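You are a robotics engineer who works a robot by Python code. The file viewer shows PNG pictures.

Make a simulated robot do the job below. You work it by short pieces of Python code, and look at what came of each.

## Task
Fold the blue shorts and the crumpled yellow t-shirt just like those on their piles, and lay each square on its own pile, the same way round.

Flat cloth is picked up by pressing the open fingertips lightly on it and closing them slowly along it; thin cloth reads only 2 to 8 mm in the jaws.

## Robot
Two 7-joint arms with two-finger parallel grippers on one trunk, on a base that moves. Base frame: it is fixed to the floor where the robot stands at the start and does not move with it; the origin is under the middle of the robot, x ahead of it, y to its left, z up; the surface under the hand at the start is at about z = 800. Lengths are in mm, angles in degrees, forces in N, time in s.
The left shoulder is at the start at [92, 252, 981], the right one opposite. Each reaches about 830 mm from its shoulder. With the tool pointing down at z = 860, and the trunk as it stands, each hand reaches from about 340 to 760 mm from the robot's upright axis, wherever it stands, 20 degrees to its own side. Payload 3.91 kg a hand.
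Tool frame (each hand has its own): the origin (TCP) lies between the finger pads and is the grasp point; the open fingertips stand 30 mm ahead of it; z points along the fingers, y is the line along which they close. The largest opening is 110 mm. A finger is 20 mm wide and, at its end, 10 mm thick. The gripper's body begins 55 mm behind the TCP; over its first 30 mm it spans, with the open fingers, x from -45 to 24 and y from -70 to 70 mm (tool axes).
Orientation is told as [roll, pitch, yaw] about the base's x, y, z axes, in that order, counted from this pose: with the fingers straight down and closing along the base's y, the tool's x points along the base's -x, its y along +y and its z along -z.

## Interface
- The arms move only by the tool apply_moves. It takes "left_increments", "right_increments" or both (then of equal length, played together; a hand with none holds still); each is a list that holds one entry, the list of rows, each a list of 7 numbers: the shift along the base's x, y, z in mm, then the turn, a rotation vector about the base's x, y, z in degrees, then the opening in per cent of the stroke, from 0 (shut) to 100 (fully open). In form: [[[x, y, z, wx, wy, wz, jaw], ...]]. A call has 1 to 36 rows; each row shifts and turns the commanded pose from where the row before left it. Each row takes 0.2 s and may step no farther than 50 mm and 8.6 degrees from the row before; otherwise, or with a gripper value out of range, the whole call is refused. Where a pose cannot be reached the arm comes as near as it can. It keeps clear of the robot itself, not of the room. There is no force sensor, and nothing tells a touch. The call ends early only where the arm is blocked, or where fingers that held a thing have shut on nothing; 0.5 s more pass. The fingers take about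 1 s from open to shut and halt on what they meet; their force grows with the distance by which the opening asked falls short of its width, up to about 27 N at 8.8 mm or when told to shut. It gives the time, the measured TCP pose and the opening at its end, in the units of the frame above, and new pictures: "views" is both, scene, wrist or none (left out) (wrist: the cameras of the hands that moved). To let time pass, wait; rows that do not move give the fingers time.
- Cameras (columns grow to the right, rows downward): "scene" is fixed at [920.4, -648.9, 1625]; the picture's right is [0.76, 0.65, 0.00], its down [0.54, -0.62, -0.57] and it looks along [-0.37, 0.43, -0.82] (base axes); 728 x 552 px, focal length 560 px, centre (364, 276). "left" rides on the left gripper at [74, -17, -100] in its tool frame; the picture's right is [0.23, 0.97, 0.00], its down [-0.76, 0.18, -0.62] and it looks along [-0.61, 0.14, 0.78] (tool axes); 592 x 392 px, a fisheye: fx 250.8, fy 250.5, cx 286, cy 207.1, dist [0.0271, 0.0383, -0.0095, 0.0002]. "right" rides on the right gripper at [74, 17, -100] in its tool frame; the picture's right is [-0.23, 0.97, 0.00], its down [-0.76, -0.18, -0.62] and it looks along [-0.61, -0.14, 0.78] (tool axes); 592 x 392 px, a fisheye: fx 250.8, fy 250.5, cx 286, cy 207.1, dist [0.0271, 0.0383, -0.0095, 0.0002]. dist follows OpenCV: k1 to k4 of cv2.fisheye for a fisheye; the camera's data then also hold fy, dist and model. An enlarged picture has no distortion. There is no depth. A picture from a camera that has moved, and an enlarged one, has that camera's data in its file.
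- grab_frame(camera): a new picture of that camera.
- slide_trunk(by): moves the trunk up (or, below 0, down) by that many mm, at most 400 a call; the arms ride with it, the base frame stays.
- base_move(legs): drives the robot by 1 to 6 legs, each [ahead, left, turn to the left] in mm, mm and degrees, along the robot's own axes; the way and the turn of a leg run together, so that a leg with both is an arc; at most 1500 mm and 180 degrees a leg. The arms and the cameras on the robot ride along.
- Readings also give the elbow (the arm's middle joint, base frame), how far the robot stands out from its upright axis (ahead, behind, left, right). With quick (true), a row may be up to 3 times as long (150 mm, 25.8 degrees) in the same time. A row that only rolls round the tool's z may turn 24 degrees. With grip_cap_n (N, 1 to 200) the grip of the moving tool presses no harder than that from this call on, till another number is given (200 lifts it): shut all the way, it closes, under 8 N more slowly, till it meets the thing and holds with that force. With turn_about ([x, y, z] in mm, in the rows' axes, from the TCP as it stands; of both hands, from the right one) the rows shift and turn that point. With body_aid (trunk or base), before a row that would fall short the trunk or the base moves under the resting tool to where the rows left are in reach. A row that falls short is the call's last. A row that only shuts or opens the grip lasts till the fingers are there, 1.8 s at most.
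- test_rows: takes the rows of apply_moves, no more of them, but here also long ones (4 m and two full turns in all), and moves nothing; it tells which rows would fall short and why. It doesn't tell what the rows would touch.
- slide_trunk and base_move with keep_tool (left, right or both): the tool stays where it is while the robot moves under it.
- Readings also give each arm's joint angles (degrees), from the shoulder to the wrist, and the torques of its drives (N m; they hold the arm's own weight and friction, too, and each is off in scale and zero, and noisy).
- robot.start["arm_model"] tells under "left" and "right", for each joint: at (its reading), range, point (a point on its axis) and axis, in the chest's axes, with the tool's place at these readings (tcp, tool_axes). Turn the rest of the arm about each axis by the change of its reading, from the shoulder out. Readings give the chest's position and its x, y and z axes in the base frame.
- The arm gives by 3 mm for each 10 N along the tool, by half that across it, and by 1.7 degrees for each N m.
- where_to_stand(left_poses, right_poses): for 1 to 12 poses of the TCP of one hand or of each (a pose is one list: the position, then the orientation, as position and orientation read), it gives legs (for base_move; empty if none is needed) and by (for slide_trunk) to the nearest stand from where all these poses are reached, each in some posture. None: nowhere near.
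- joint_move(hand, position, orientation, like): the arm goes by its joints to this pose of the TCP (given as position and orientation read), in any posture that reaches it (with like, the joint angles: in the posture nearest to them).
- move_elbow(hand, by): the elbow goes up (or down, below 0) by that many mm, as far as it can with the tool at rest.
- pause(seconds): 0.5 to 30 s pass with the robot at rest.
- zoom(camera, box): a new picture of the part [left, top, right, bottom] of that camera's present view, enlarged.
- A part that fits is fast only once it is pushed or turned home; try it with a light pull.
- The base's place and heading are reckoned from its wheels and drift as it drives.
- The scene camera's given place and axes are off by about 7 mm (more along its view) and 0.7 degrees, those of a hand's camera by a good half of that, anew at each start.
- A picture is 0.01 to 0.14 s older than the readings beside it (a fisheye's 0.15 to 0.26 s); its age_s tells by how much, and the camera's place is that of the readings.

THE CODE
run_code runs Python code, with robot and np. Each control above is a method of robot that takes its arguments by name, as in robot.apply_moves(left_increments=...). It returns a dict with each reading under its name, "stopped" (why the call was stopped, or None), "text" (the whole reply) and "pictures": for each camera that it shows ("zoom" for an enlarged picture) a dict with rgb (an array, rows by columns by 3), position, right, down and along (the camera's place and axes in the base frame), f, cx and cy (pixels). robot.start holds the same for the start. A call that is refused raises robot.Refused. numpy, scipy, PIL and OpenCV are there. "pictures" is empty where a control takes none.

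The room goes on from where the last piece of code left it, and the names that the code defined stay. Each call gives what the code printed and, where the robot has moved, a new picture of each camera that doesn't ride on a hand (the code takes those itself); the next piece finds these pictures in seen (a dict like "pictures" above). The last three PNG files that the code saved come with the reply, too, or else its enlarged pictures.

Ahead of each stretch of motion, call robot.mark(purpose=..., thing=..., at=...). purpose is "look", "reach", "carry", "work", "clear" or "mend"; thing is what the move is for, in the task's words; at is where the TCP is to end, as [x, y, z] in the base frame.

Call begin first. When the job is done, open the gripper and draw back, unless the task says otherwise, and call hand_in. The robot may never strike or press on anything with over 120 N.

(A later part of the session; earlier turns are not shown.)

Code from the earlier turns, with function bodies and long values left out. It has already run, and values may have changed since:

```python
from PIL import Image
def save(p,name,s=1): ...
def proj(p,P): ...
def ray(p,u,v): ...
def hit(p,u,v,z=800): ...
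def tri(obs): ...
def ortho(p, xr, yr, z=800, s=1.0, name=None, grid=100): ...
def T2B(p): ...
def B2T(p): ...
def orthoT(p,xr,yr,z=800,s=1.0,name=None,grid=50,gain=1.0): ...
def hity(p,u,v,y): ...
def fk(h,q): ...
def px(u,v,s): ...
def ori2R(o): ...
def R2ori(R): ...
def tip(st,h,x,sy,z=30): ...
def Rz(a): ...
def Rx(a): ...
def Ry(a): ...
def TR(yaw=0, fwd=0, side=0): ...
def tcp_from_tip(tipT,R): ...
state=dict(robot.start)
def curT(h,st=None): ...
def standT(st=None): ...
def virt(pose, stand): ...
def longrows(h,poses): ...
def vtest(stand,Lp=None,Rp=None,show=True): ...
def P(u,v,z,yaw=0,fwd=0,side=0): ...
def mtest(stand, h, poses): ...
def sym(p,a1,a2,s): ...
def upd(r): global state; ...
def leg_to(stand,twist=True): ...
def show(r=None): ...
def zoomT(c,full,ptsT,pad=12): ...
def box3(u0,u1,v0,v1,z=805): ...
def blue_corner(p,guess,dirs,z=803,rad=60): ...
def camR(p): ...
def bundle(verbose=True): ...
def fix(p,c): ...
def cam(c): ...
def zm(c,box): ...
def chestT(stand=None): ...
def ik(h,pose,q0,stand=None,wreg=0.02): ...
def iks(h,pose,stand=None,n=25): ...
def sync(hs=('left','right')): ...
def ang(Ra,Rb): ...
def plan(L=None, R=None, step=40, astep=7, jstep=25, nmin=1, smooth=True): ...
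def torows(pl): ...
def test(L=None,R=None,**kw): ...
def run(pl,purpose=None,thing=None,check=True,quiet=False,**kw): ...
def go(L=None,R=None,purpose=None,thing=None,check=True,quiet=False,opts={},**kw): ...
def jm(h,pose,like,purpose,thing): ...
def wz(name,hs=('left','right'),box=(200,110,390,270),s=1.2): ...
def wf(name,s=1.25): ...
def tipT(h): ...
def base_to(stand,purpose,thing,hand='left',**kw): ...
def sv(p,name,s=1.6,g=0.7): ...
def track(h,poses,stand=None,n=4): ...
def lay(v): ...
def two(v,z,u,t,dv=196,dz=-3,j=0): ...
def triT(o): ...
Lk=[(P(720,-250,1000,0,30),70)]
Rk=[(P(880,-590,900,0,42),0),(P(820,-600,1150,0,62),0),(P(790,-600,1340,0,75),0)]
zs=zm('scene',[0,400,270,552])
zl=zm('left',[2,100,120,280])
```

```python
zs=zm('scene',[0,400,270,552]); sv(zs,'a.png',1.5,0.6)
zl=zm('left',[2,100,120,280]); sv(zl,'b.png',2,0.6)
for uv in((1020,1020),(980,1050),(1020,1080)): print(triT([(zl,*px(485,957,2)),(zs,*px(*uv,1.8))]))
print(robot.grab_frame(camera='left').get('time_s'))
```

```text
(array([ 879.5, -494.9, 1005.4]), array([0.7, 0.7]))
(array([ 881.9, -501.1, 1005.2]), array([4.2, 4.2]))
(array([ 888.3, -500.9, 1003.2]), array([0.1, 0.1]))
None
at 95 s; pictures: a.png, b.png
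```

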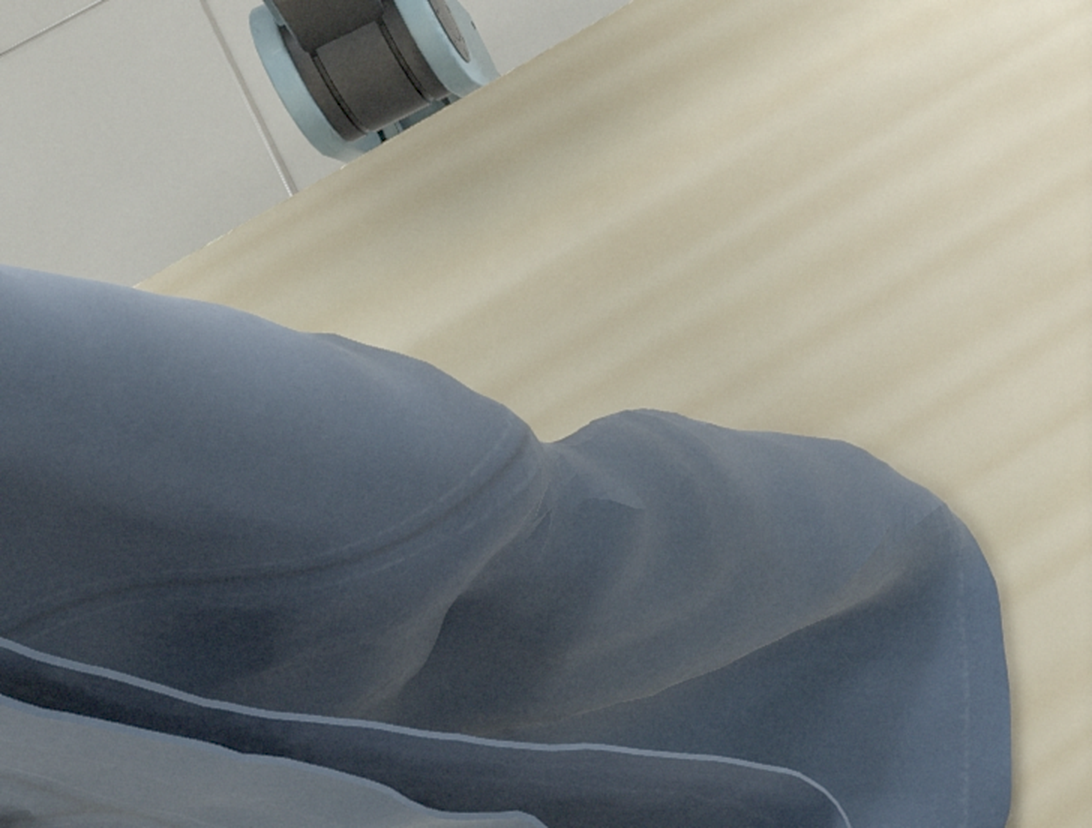

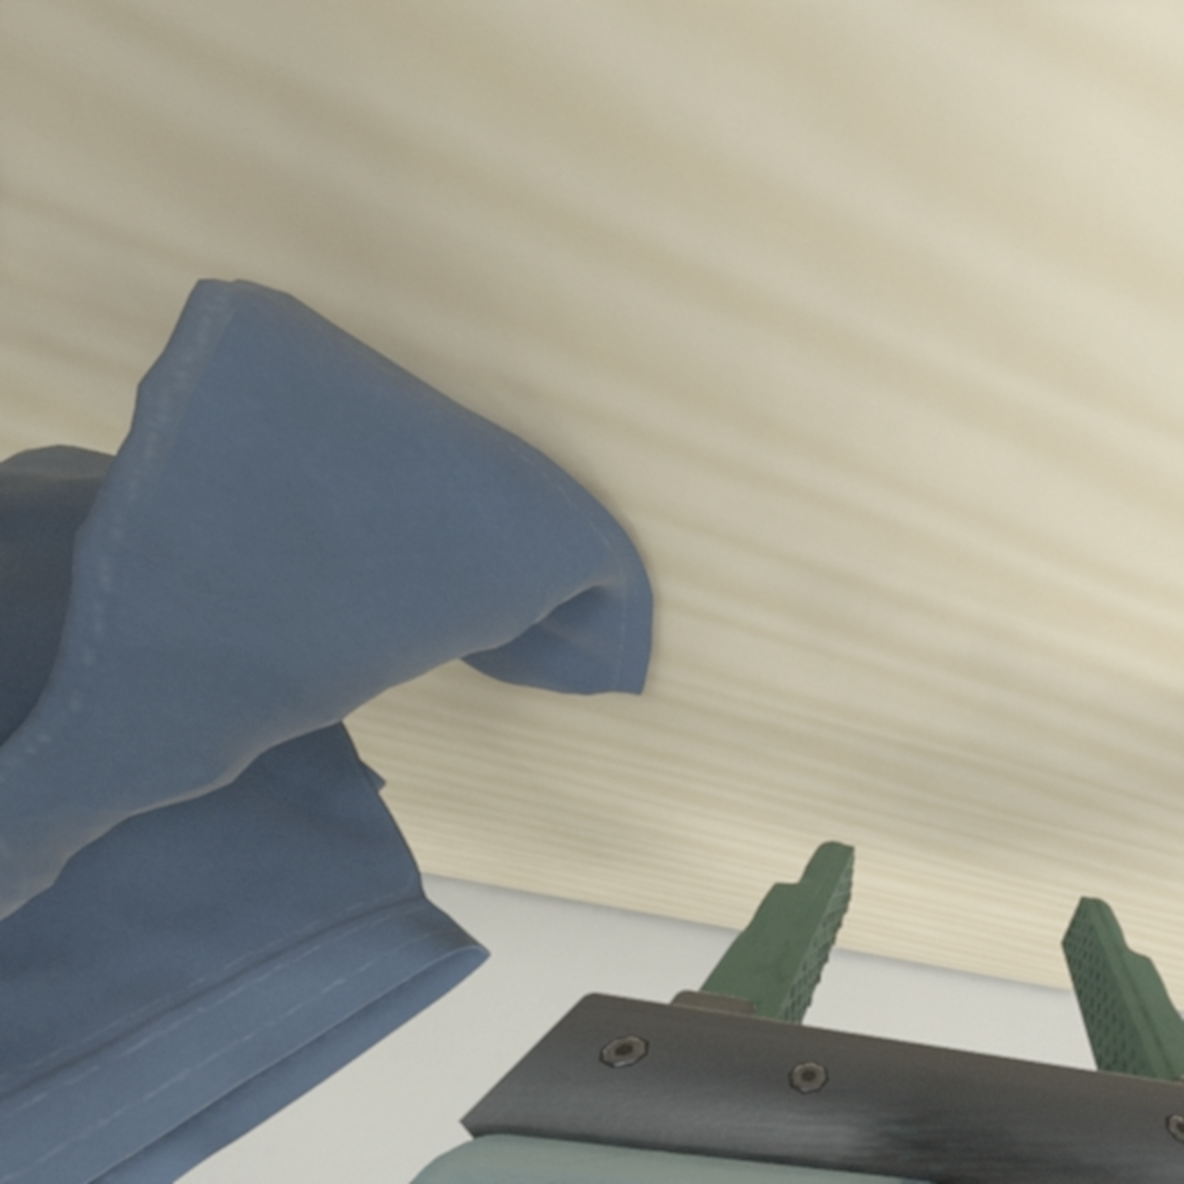

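```python
def curve_match(pa,uva,pb,poly,n=60):
    poly=np.array(poly,float); best=None
    for i in range(len(poly)-1):
        for t in np.linspace(0,1,n):
            q=poly[i]*(1-t)+poly[i+1]*t; X,r=triT([(pa,*uva),(pb,*q)])
            if best is None or r[0]<best[1][0]: best=(X,r)
    return best
near=[px(*q,2) for q in((480,950),(440,958),(380,998),(300,1053),(190,1120),(85,1184))]
far=[px(*q,2) for q in((490,955),(400,1022),(300,1095),(170,1184))]
for q in((800,773),(650,752),(440,742),(215,708)): print('near',curve_match(zs,px(*q,1.5),zl,near))
for q in((520,811),(350,767),(150,738)): print('far',curve_match(zs,px(*q,1.5),zl,far))
Bp=np.array([882,-497,1004.]); o=B2T(zl['position']); D=B2T(ray(zl,*px(425,893,2)))
t=(Bp-o)@D; dd=np.linalg.norm(o+D*t-Bp); print(dd,[(o+D*(t+s*np.sqrt(max(0,38**2-dd**2)))).round() for s in(-1,1)])
```

```text
near (array([ 859.1, -496.3, 1015.1]), array([0., 0.]))
near (array([ 850.2, -515.9, 1066.7]), array([0., 0.]))
near (array([ 841. , -541.3, 1120. ]), array([0., 0.]))
near (array([ 831.7, -558.8, 1133.3]), array([19.6, 19.6]))
far (array([ 861. , -534.4, 1114.6]), array([0., 0.]))
far (array([ 850. , -546.1, 1129.7]), array([13.2, 13.2]))
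far (array([ 842.5, -559.9, 1139.9]), array([31.1, 31.1]))
38.753760251531915 [array([ 856., -516.,  983.]), array([ 856., -516.,  983.])]
at 95 s; pictures: none, as the robot has not moved
```

```python
Lk=[(P(765,-420,1050,85,-62),80)]; Rk=[(P(680,-600,1340,0,60),0)]
if test(Lk,Rk,step=30,astep=8):
    go(Lk,Rk,purpose='mend',thing='blue shorts',step=30,astep=8); wf('a.png')
```

```text
16 rows: every row is in reach
98.4 left tip [ 765.  -419.  1049.5] err [ 0.1  1.  -0.5] 0.4 w 79.9 q [109.3, 25.7, -84.4, 54.9, -35.8, 69.2, -76.8] tq [20.36, 0.63, 8.17, 0.78]
98.4 right tip [ 679.6 -601.2 1340.4] err [-0.4 -1.2  0.4] 0.2 w 7.5 q [147.8, 33.7, -79.7, 106.6, 68.7, -91.4, 70.4] tq [10.17, -0.32, 7.49, -4.23]
at 100 s; pictures: scene, a.png
```

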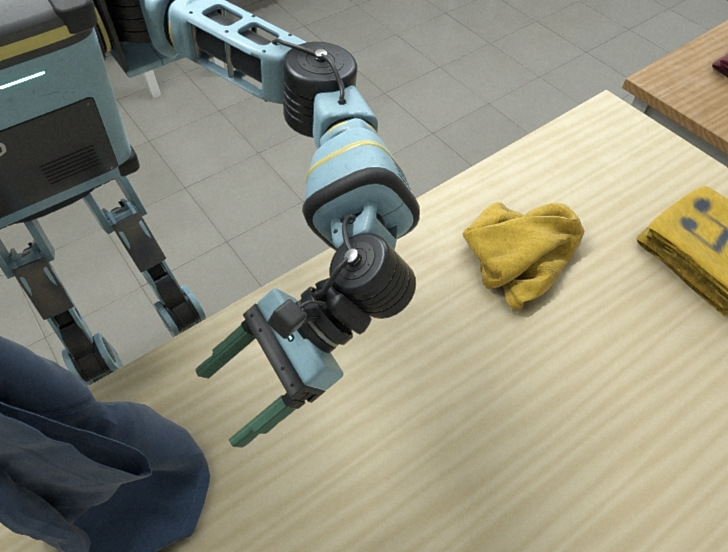

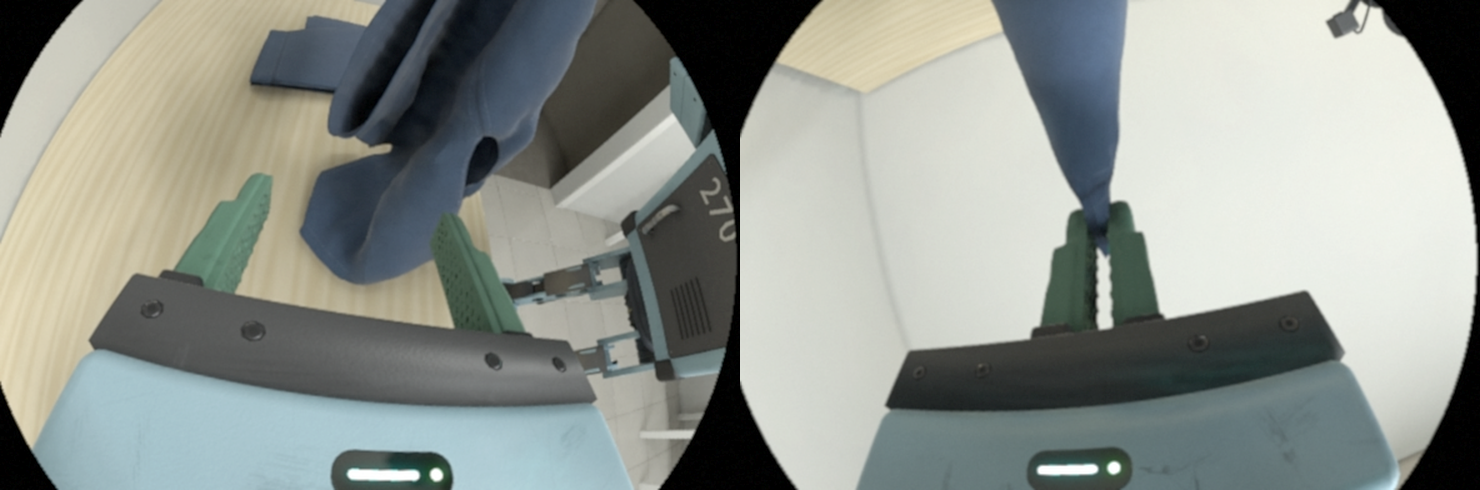

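```python
zs=zm('scene',[40,400,240,552]); sv(zs,'a.png',1.5,0.6)
zl=zm('left',[220,10,380,170]); sv(zl,'b.png',1.8,0.6)
for sy in(-1,1): print([(proj(zs,tip(state,'left',x,sy))*1.5).round() for x in(10,-10)])
```

```text
[array([1010.,  215.]), array([1072.,  220.])]
[array([ 848., -125.]), array([ 912., -111.])]
at 102 s; pictures: a.png, b.png
```

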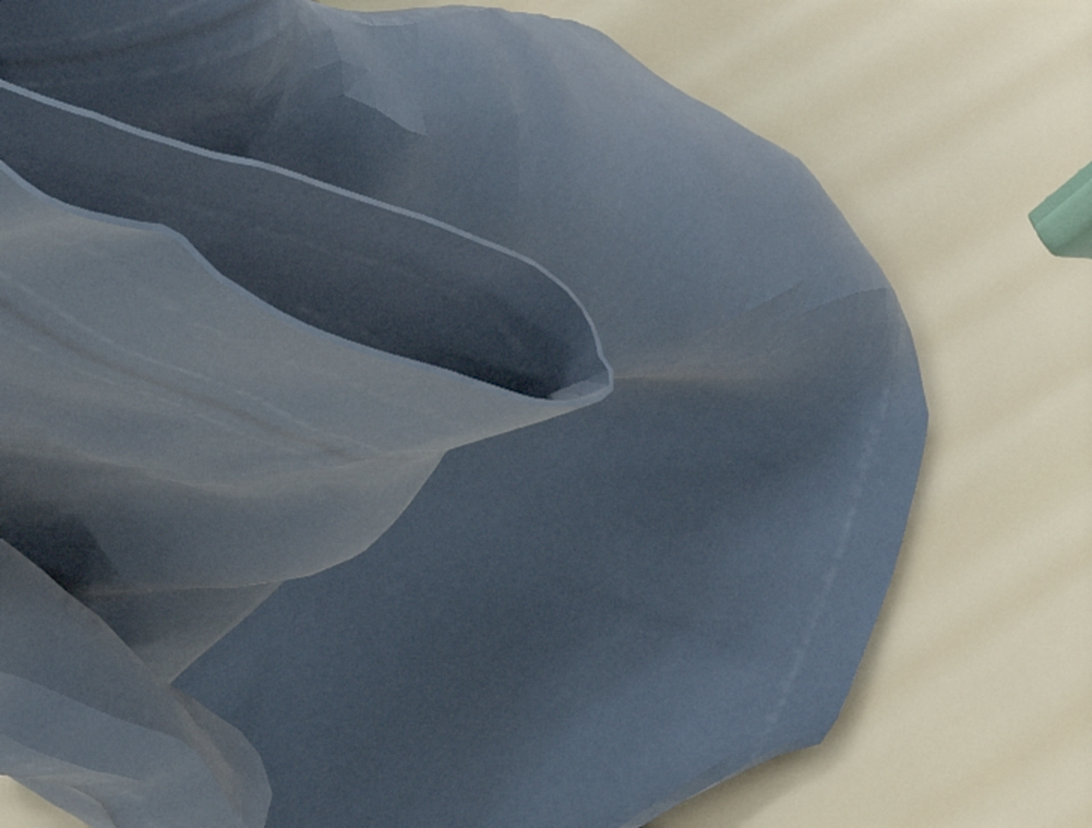

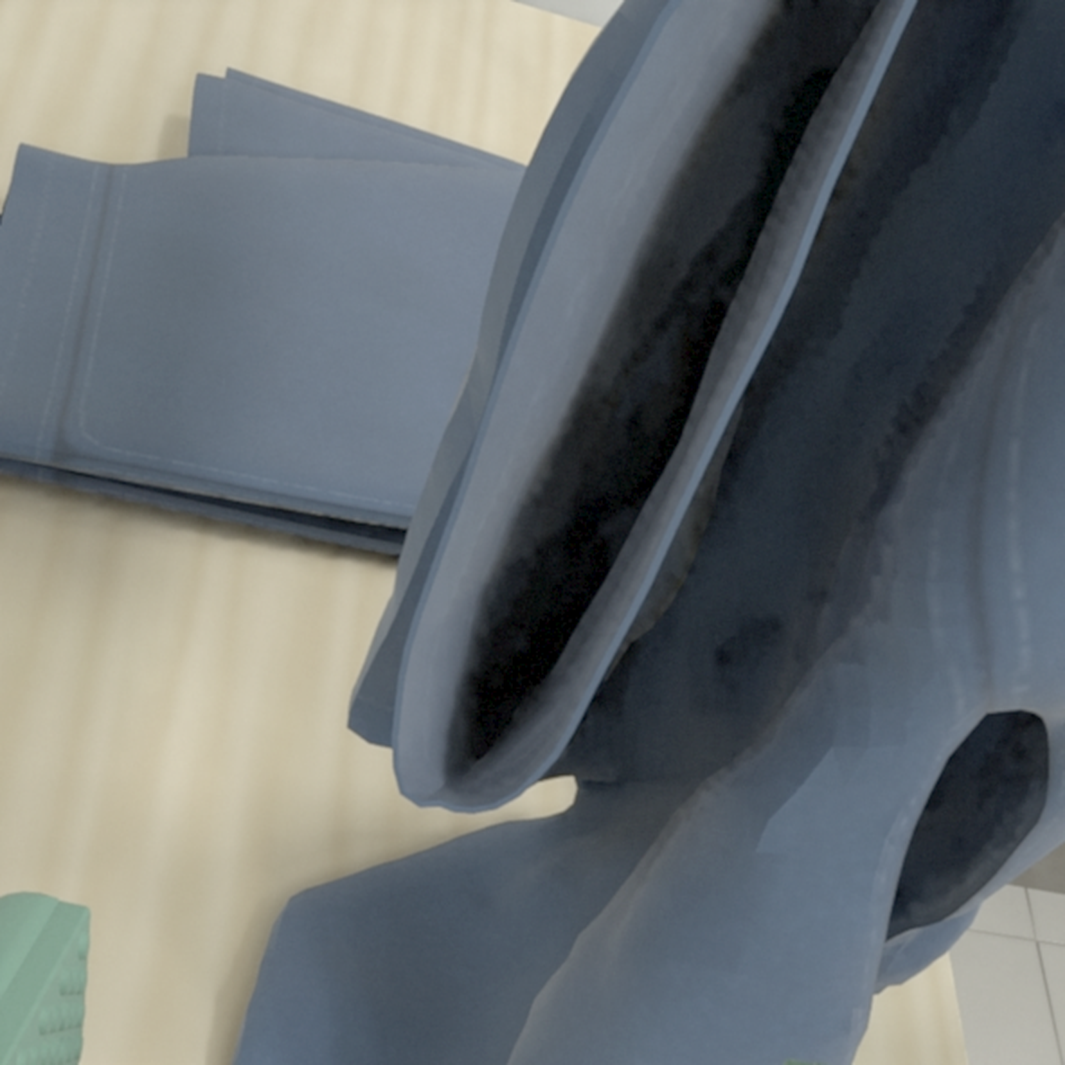

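```python
Bp,rs=triT([(zl,*px(435,805,1.8)),(zs,*px(612,380,1.5))]); print(Bp,rs)
near=[px(*q,1.8) for q in((480,810),(560,755),(640,610),(740,390),(830,190),(912,5))]
far=[px(*q,1.8) for q in((400,780),(405,650),(460,490),(530,290),(600,140),(670,5))]
for q in((530,262),(400,208),(230,158)): print('near',curve_match(zs,px(*q,1.5),zl,near))
for q in((480,385),(320,333),(165,228)): print('far',curve_match(zs,px(*q,1.5),zl,far))
o=B2T(zs['position']); D=B2T(ray(zs,*px(445,452,1.5))); t=(Bp-o)@D; dd=np.linalg.norm(o+D*t-Bp); print(dd,[(o+D*(t+s*np.sqrt(max(0,38**2-dd**2)))).round() for s in(-1,1)])
```

```text
[ 759.4 -507.8  995.2] [1.9 1.9]
near (array([ 738.6, -508.3, 1014.2]), array([0., 0.]))
near (array([ 731.3, -519.5, 1048.4]), array([0.1, 0.1]))
near (array([ 725.1, -534.4, 1086.9]), array([0., 0.]))
far (array([ 765.7, -522.4, 1036.4]), array([0., 0.]))
far (array([ 758.5, -535.4, 1075.1]), array([0., 0.]))
far (array([ 745.4, -544.3, 1101.2]), array([5.7, 5.7]))
31.50056233348998 [array([ 766., -535., 1021.]), array([ 749., -542.,  982.])]
at 102 s; pictures: none, as the robot has not moved
```

```python
go(L=[(P(756,-490,1028,80,-65),70),(P(746,-538,1008,78,-66),66)],purpose='mend',thing='blue shorts',step=25)
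go(L=[(P(746,-539,1007.5,78,-66),0)],nmin=4,smooth=False)
wf('a.png'); wz('b.png',hs=('left',))
```

```text
104.2 left tip [ 746.7 -537.7 1007.3] err [ 0.7  0.3 -0.6] 0.2 w 67.0 q [103.7, 9.0, -82.0, 42.6, -36.1, 69.2, -83.5] tq [21.06, 0.03, 7.3, 1.47]
106.6 left tip [ 746.5 -537.7 1006.9] err [ 0.6  1.3 -0.5] 0.2 w 3.1 q [103.7, 8.9, -82.0, 42.6, -36.1, 69.2, -83.4] tq [21.16, -0.15, 6.95, 1.49]
at 107 s; pictures: scene, a.png, b.png
```

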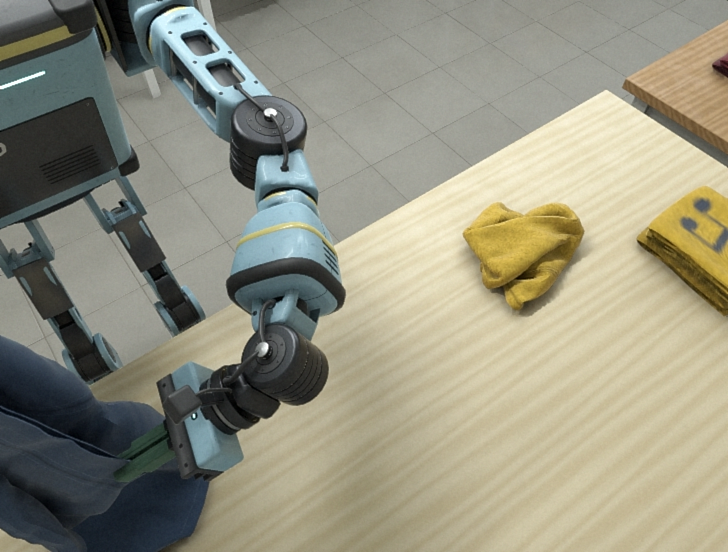

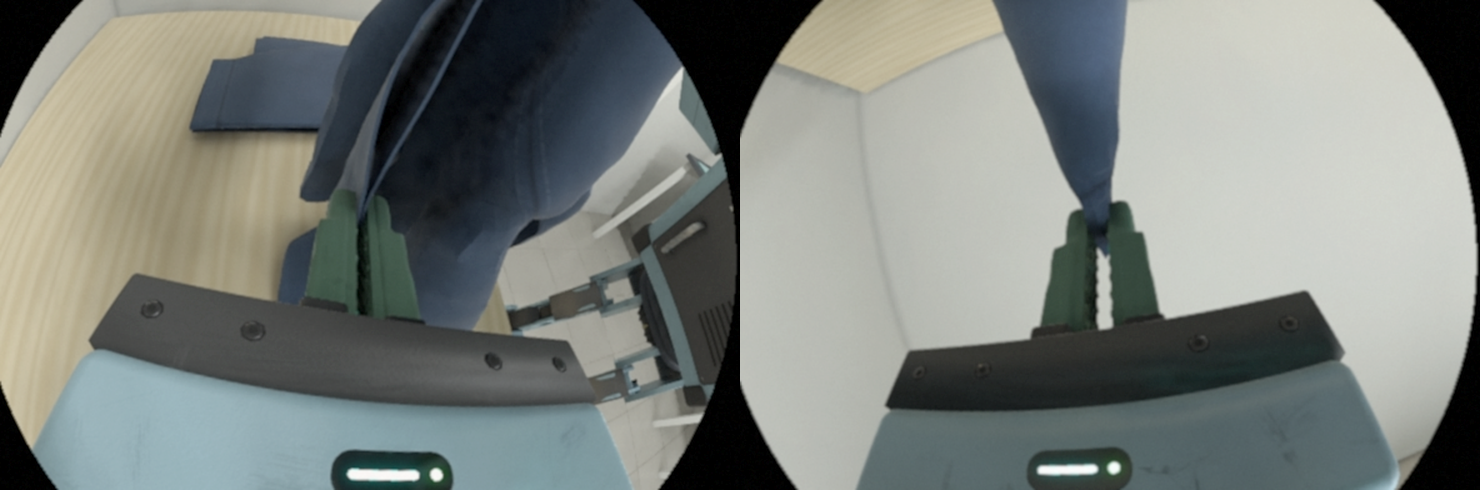

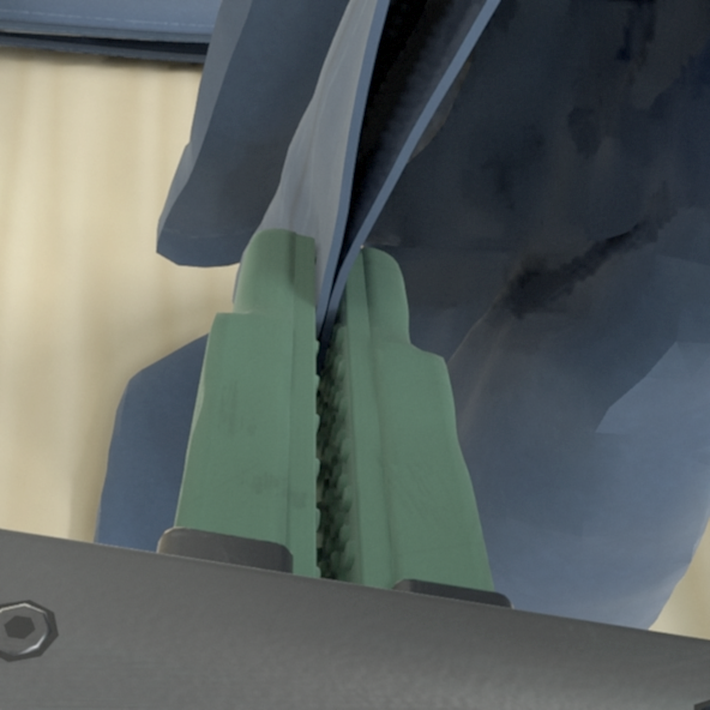

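```python
Lk=[(P(770,-420,1090,84,-45,-15),0),(P(810,-310,1210,88,-18,-38),0),(P(860,-263,1315,90,0,-60),0)]
Rk=[(P(720,-600,1335,0,62),0),(P(790,-600,1325,0,66),0),(P(860,-600,1320,0,70),0)]
if test(Lk,Rk,step=35,astep=7):
    go(Lk,Rk,purpose='mend',thing='blue shorts',step=35,astep=7); wf('a.png')
```

```text
15 rows: every row is in reach
110.6 left tip [ 860.  -262.  1314.6] err [-0.   1.  -0.4] 0.2 w 3.1 q [155.4, 28.2, -115.0, 74.1, -98.6, 54.3, -37.6] tq [18.87, -1.02, 7.66, -4.91]
110.6 right tip [ 860.3 -601.5 1320.5] err [ 0.3 -1.5  0.4] 0.2 w 7.5 q [137.4, 24.3, -87.3, 78.5, 50.2, -66.7, 61.5] tq [13.54, 1.07, 7.77, -2.4]
at 113 s; pictures: scene, a.png
```

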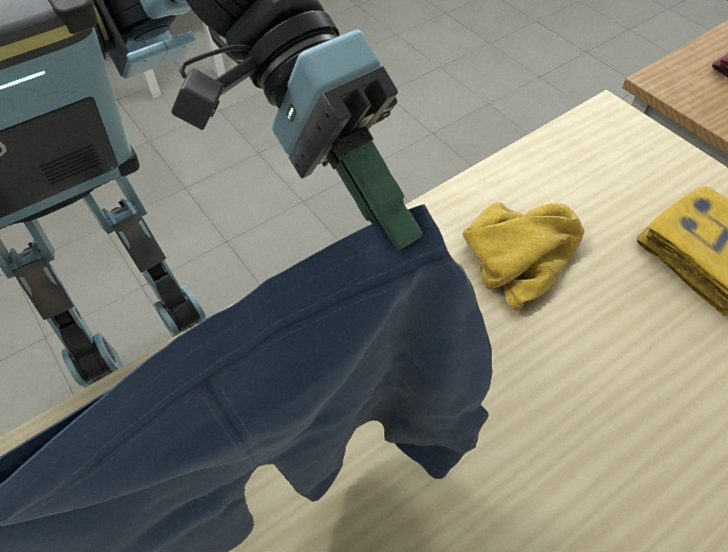

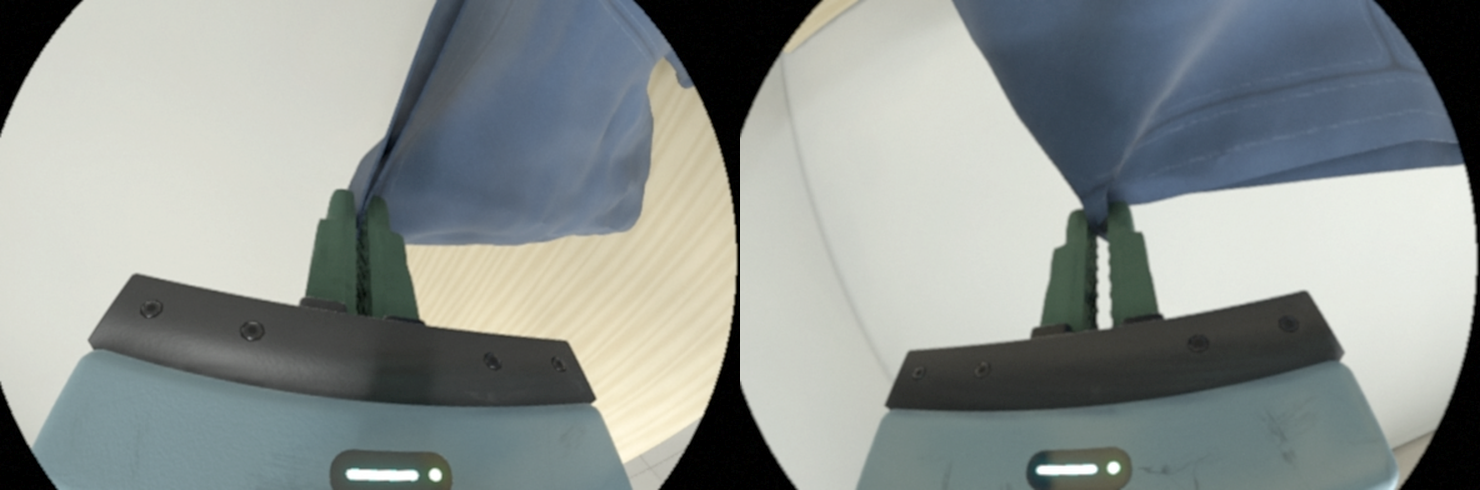

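```python
sv(zm('scene',[0,160,520,552]),'a.png',1.9,0.55); sv(zm('left',[270,5,570,230]),'b.png',1.8,0.55)
```

```text
at 118 s; pictures: a.png, b.png
```

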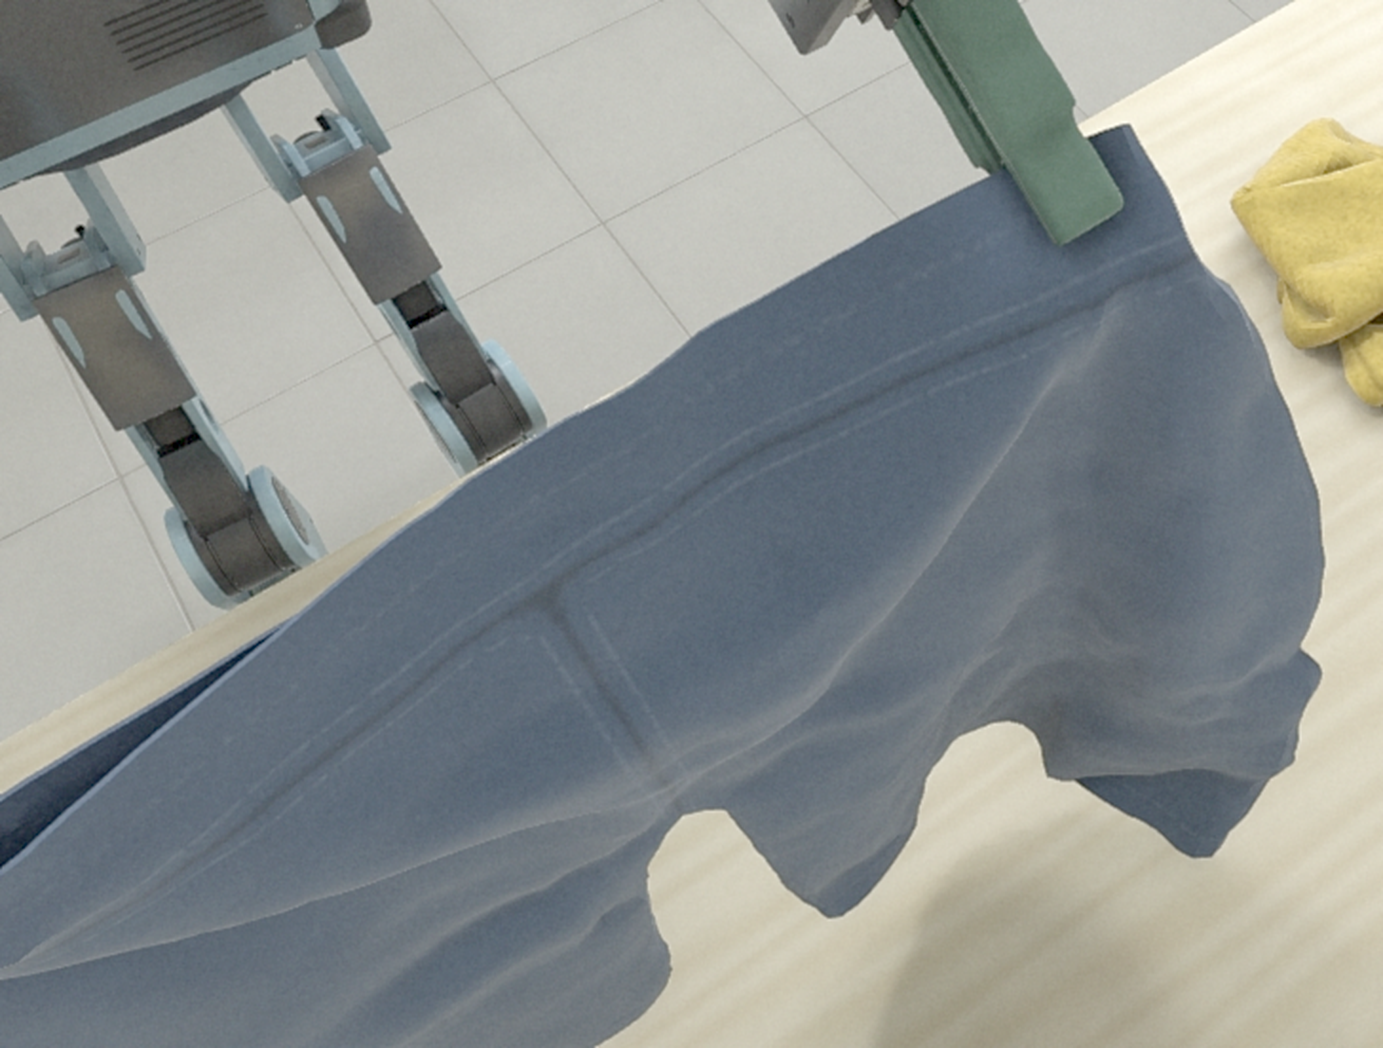

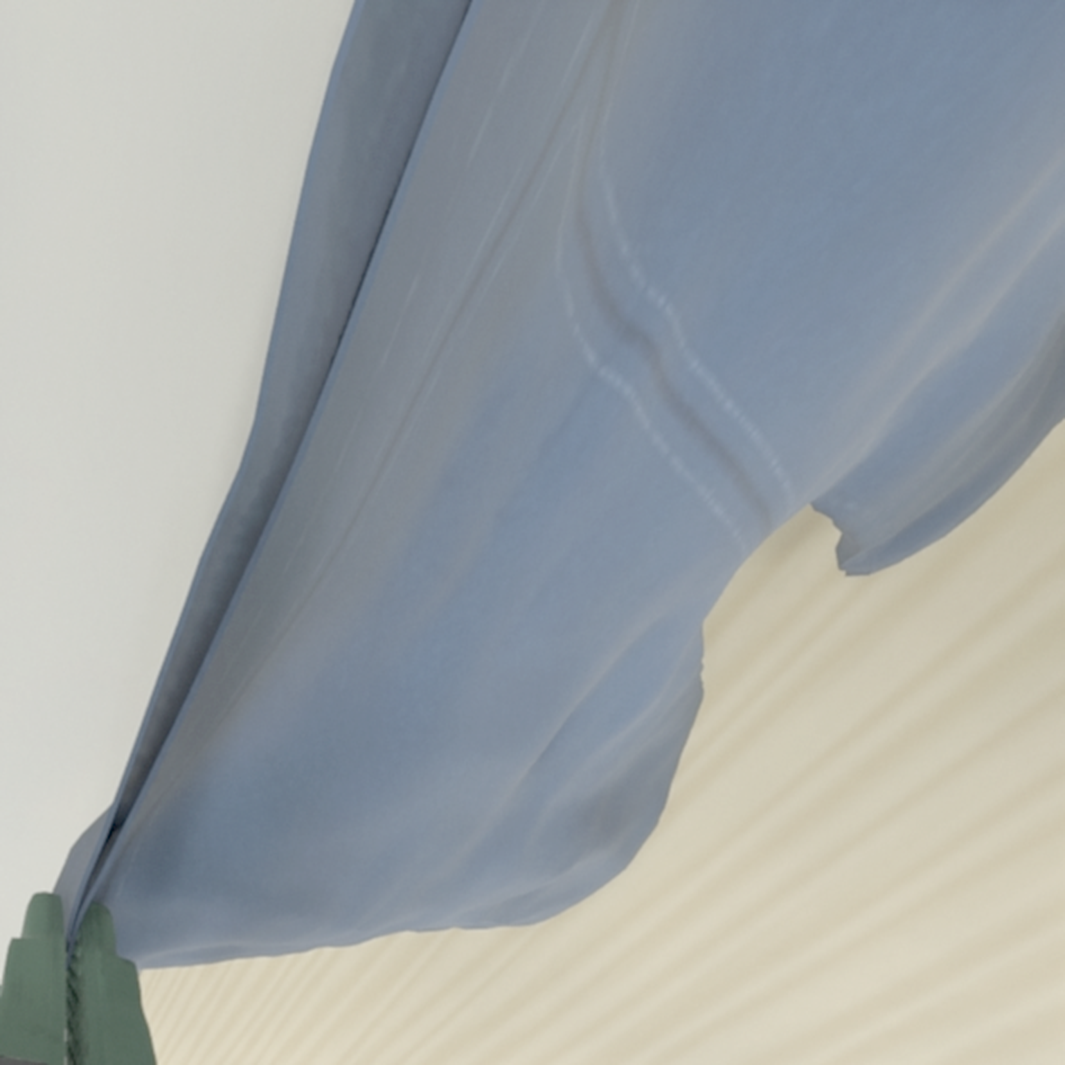

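```python
def vplan_test(stand,Lk,Rk,**kw):
    # test a keyframe path as it would run from 'stand' (hands riding along from now)
    Lv=[(virt(p,stand),j) for p,j in Lk] if Lk else None; Rv=[(virt(p,stand),j) for p,j in Rk] if Rk else None
    return test(Lv,Rv,**kw)
def layS(v0=-165,uL=612,uR=950):
    Lk=[(P(uL,v0,1300,165,0,-60),0),(P(uL,v0-20,1245,175,0,-58),0),(P(uL,v0-160,1130,180,0,-48),0),(P(uL,v0-330,960,180,0,-30),0),(P(uL,v0-460,830,180,0,-15),0)]
    Rk=[(P(uR,v0-10,1300,60,80),0),(P(uR,v0-30,1245,62,78),0),(P(uR,v0-170,1130,68,65),0),(P(uR,v0-340,960,80,45),0),(P(uR,v0-470,830,88,30),0)]
    return Lk,Rk
for s in((280,-740,45),(300,-700,45),(300,-760,45),(300,-700,35),(300,-780,52)):
    print(s,end=' '); vplan_test(s,*layS(),step=40)
```

```text
(280, -740, 45) 22 rows: left hand would fall short: row 21 (row 21: the arm would meet the robot's body; short by 28.0 mm and 2.0 degrees; no clear posture reaches the last pose from here; it does with the base -71.0 mm ahead and -71.0 to the left; it does with the tool turned by [-12.0, -8.0, -4.0] degrees about the base axes; with body_aid the robot looks for a place from which the rows are in reach)
(300, -700, 45) 22 rows: left hand would fall short: row 19, 20, 21, 22 (row 19: the arm would meet the robot's body; short by 39.0 mm and 3.0 degrees; no clear posture reaches the last pose from here; it does with the base -71.0 mm ahead and -71.0 to the left; it does with the tool turned by [-14.0, 4.0, -3.0] degrees about the base axes; with body_aid the robot looks for a place from which the rows are in reach)
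(300, -760, 45) 22 rows: right hand would fall short: row 5 (row 5: the arm is stretched; short by 7.0 mm and 1.0 degrees; another posture of the arm reaches the last pose; with body_aid the robot looks for a place from which the rows are in reach)
(300, -700, 35) 23 rows: every row is in reach
(300, -780, 52) 21 rows: left hand would fall short: row 20 (row 20: the arm would meet the robot's body; short by 20.0 mm and 2.0 degrees; no clear posture reaches the last pose from here; it does with the base -100.0 mm ahead and 0.0 to the left; it does with the tool turned by [-13.0, -6.0, -4.0] degrees about the base axes; with body_aid the robot looks for a place from which the rows are in reach)
at 119 s; pictures: scene
```

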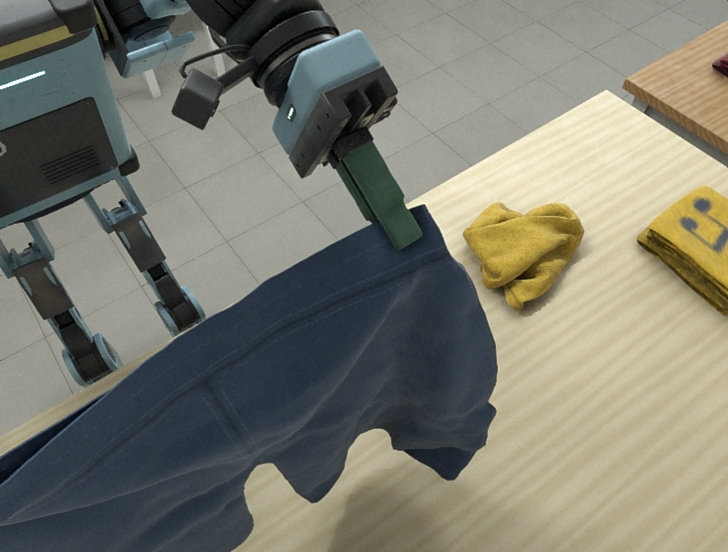

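```python
base_to((300,-705,35),'mend','blue shorts')
Lk,Rk=layS(-160)
if test(Lk,Rk,step=40):
    go(Lk,Rk,purpose='mend',thing='blue shorts',step=40); wf('a.png')
    orthoT(cam('scene'),(440,1200),(-750,100),z=806,s=1.2,gain=1.3,name='b.png')
```

```text
t 121.8 stopped None stand [ 297.2 -705.6   35. ] chest [174.5, -738.3, 1177.9]
left tip [ 775.4 -114.3 1314.9] ori [-60.   -0.2 125.4] w 3.1 q [155.4, 28.2, -114.9, 74.0, -98.4, 54.3, -37.8]
right tip [ 971.4 -390.6 1320.7] ori [  0.7 -70.2  34.7] w 3.4 q [137.3, 24.2, -87.2, 78.5, 50.2, -66.7, 61.7]
23 rows: right hand would fall short: row 6 (row 6: the arm is stretched; short by 6.0 mm and 1.0 degrees; another posture of the arm reaches the last pose; with body_aid the robot looks for a place from which the rows are in reach)
at 123 s; pictures: scene
```

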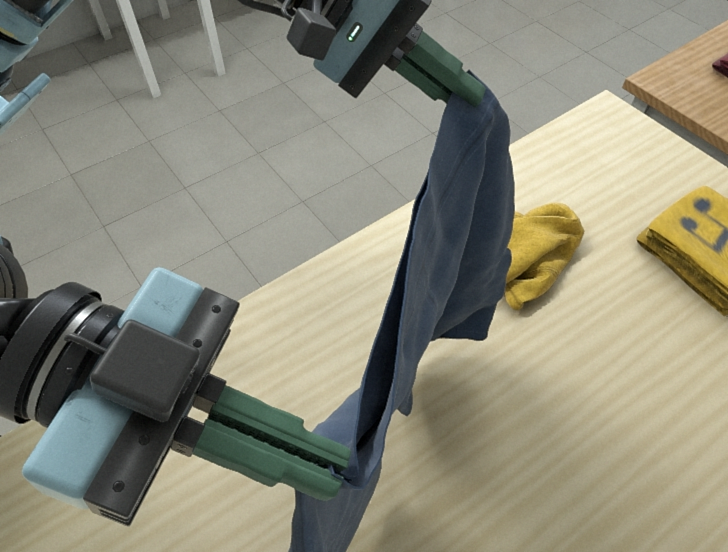

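```python
for v0 in(-175,-190):
    Lk,Rk=layS(v0,612,947)
    if test(Lk,Rk,step=42):
        go(Lk,Rk,purpose='mend',thing='blue shorts',step=42,check=False); wf('a.png')
        orthoT(cam('scene'),(440,1200),(-750,100),z=806,s=1.2,gain=1.3,name='b.png'); break
```

```text
23 rows: every row is in reach
131.6 left tip [ 613.3 -635.8  830.4] err [ 1.2 -0.9  0.4] 0.2 w 3.1 q [100.8, -18.2, -103.5, 92.3, -105.7, 96.0, 78.1] tq [12.2, -2.24, 8.26, 1.59]
131.6 right tip [ 947.7 -645.7  830.3] err [ 0.7 -0.7  0.3] 0.2 w 3.4 q [101.3, 61.6, -99.1, 90.5, 100.1, -43.4, -31.9] tq [9.86, 3.82, 7.75, -0.42]
at 132 s; pictures: scene, a.png, b.png
```

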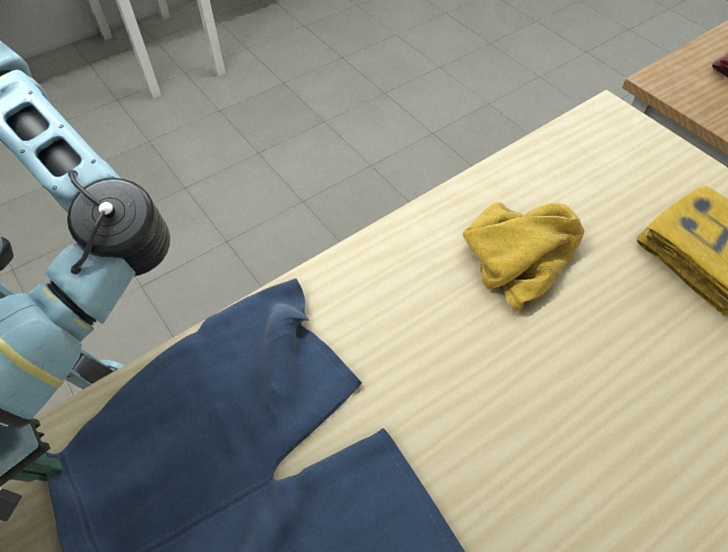

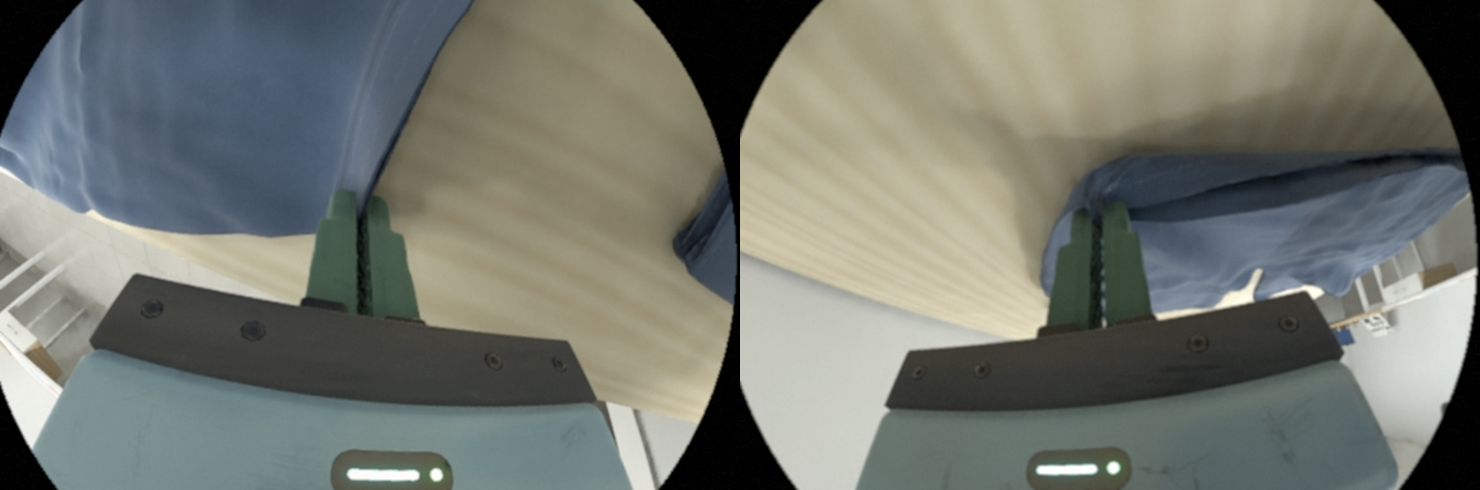

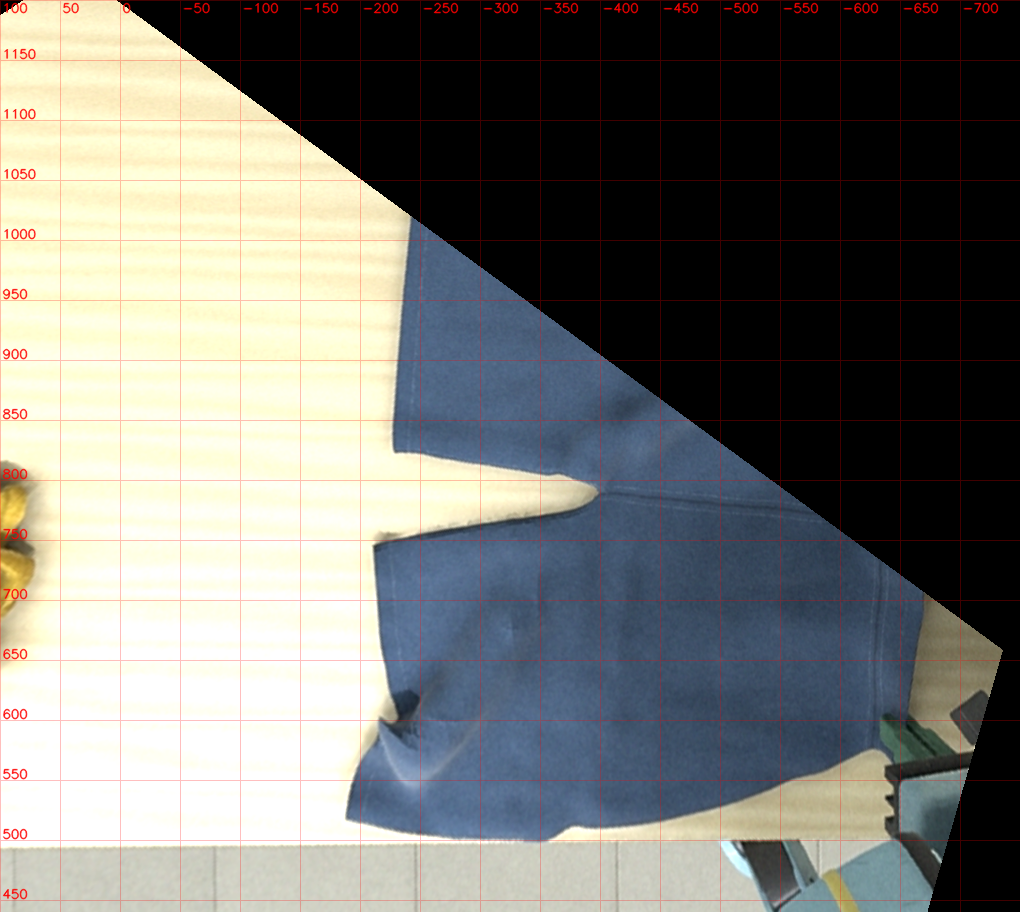

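```python
Lk=[(P(612,-640,818,180,0,-15),26),(P(612,-672,822,180,0,-12),30),(P(612,-660,900,170,0,-5),40),(P(570,-420,930,125,0,0),46),(P(530,-218,880,90,0,0),46)]
Rk=[(P(950,-652,820,88,30),30),(P(952,-685,826,88,28),40),(P(950,-690,900,75,25),46),(P(940,-680,960,50,22),46),(P(930,-660,990,30,20),46)]
if test(Lk,Rk,step=36,astep=8):
    go(Lk,Rk,purpose='mend',thing='blue shorts',step=36,astep=8,check=False); wf('a.png')
    l9=cam('left'); r9=cam('right'); s9=cam('scene')
    Image.fromarray(np.hstack([orthoT(x,(440,1200),(-750,-130),z=806,s=0.9,gain=1.3) for x in(s9,l9,r9)])).save('b.png')
```

```text
19 rows: left hand would fall short: row 3 (row 3: the arm would meet the robot's body; short by 21.0 mm and 3.0 degrees; another posture of the arm reaches the last pose; with body_aid the robot looks for a place from which the rows are in reach)
at 132 s; pictures: scene
```

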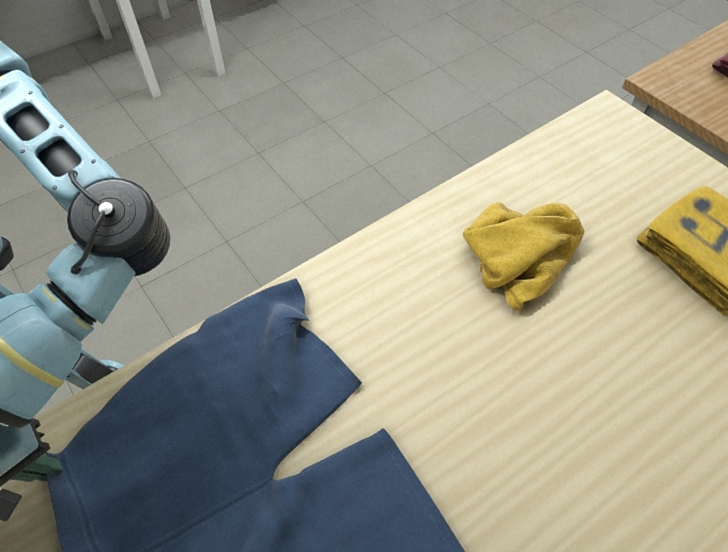

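```python
Lk=[(P(613,-640,818,180,0,-10),26),(P(616,-668,822,180,0,0),30),(P(620,-650,895,170,0,3),40),(P(575,-420,930,125,0,0),46),(P(530,-218,880,90,0,0),46)]
if test(Lk,Rk,step=36,astep=8):
    go(Lk,Rk,purpose='mend',thing='blue shorts',step=36,astep=8,check=False); wf('a.png')
    l9=cam('left'); r9=cam('right'); s9=cam('scene')
    Image.fromarray(np.hstack([orthoT(x,(440,1200),(-750,-130),z=806,s=0.9,gain=1.3) for x in(s9,l9,r9)])).save('b.png')
```

```text
19 rows: every row is in reach
136.7 left tip [ 530.2 -218.6  880. ] err [ 0.2 -0.4  0. ] 0.4 w 46.9 q [105.8, 53.9, -93.0, 109.3, -96.8, 83.0, -69.3] tq [15.04, 0.95, 8.68, 1.0]
136.7 right tip [ 931.3 -659.5  990.9] err [1.3 0.4 0.9] 0.3 w 45.2 q [121.9, 60.9, -96.2, 109.4, 78.2, -77.9, 54.9] tq [9.47, -1.02, 8.17, -1.03]
at 137 s; pictures: scene, a.png, b.png
```

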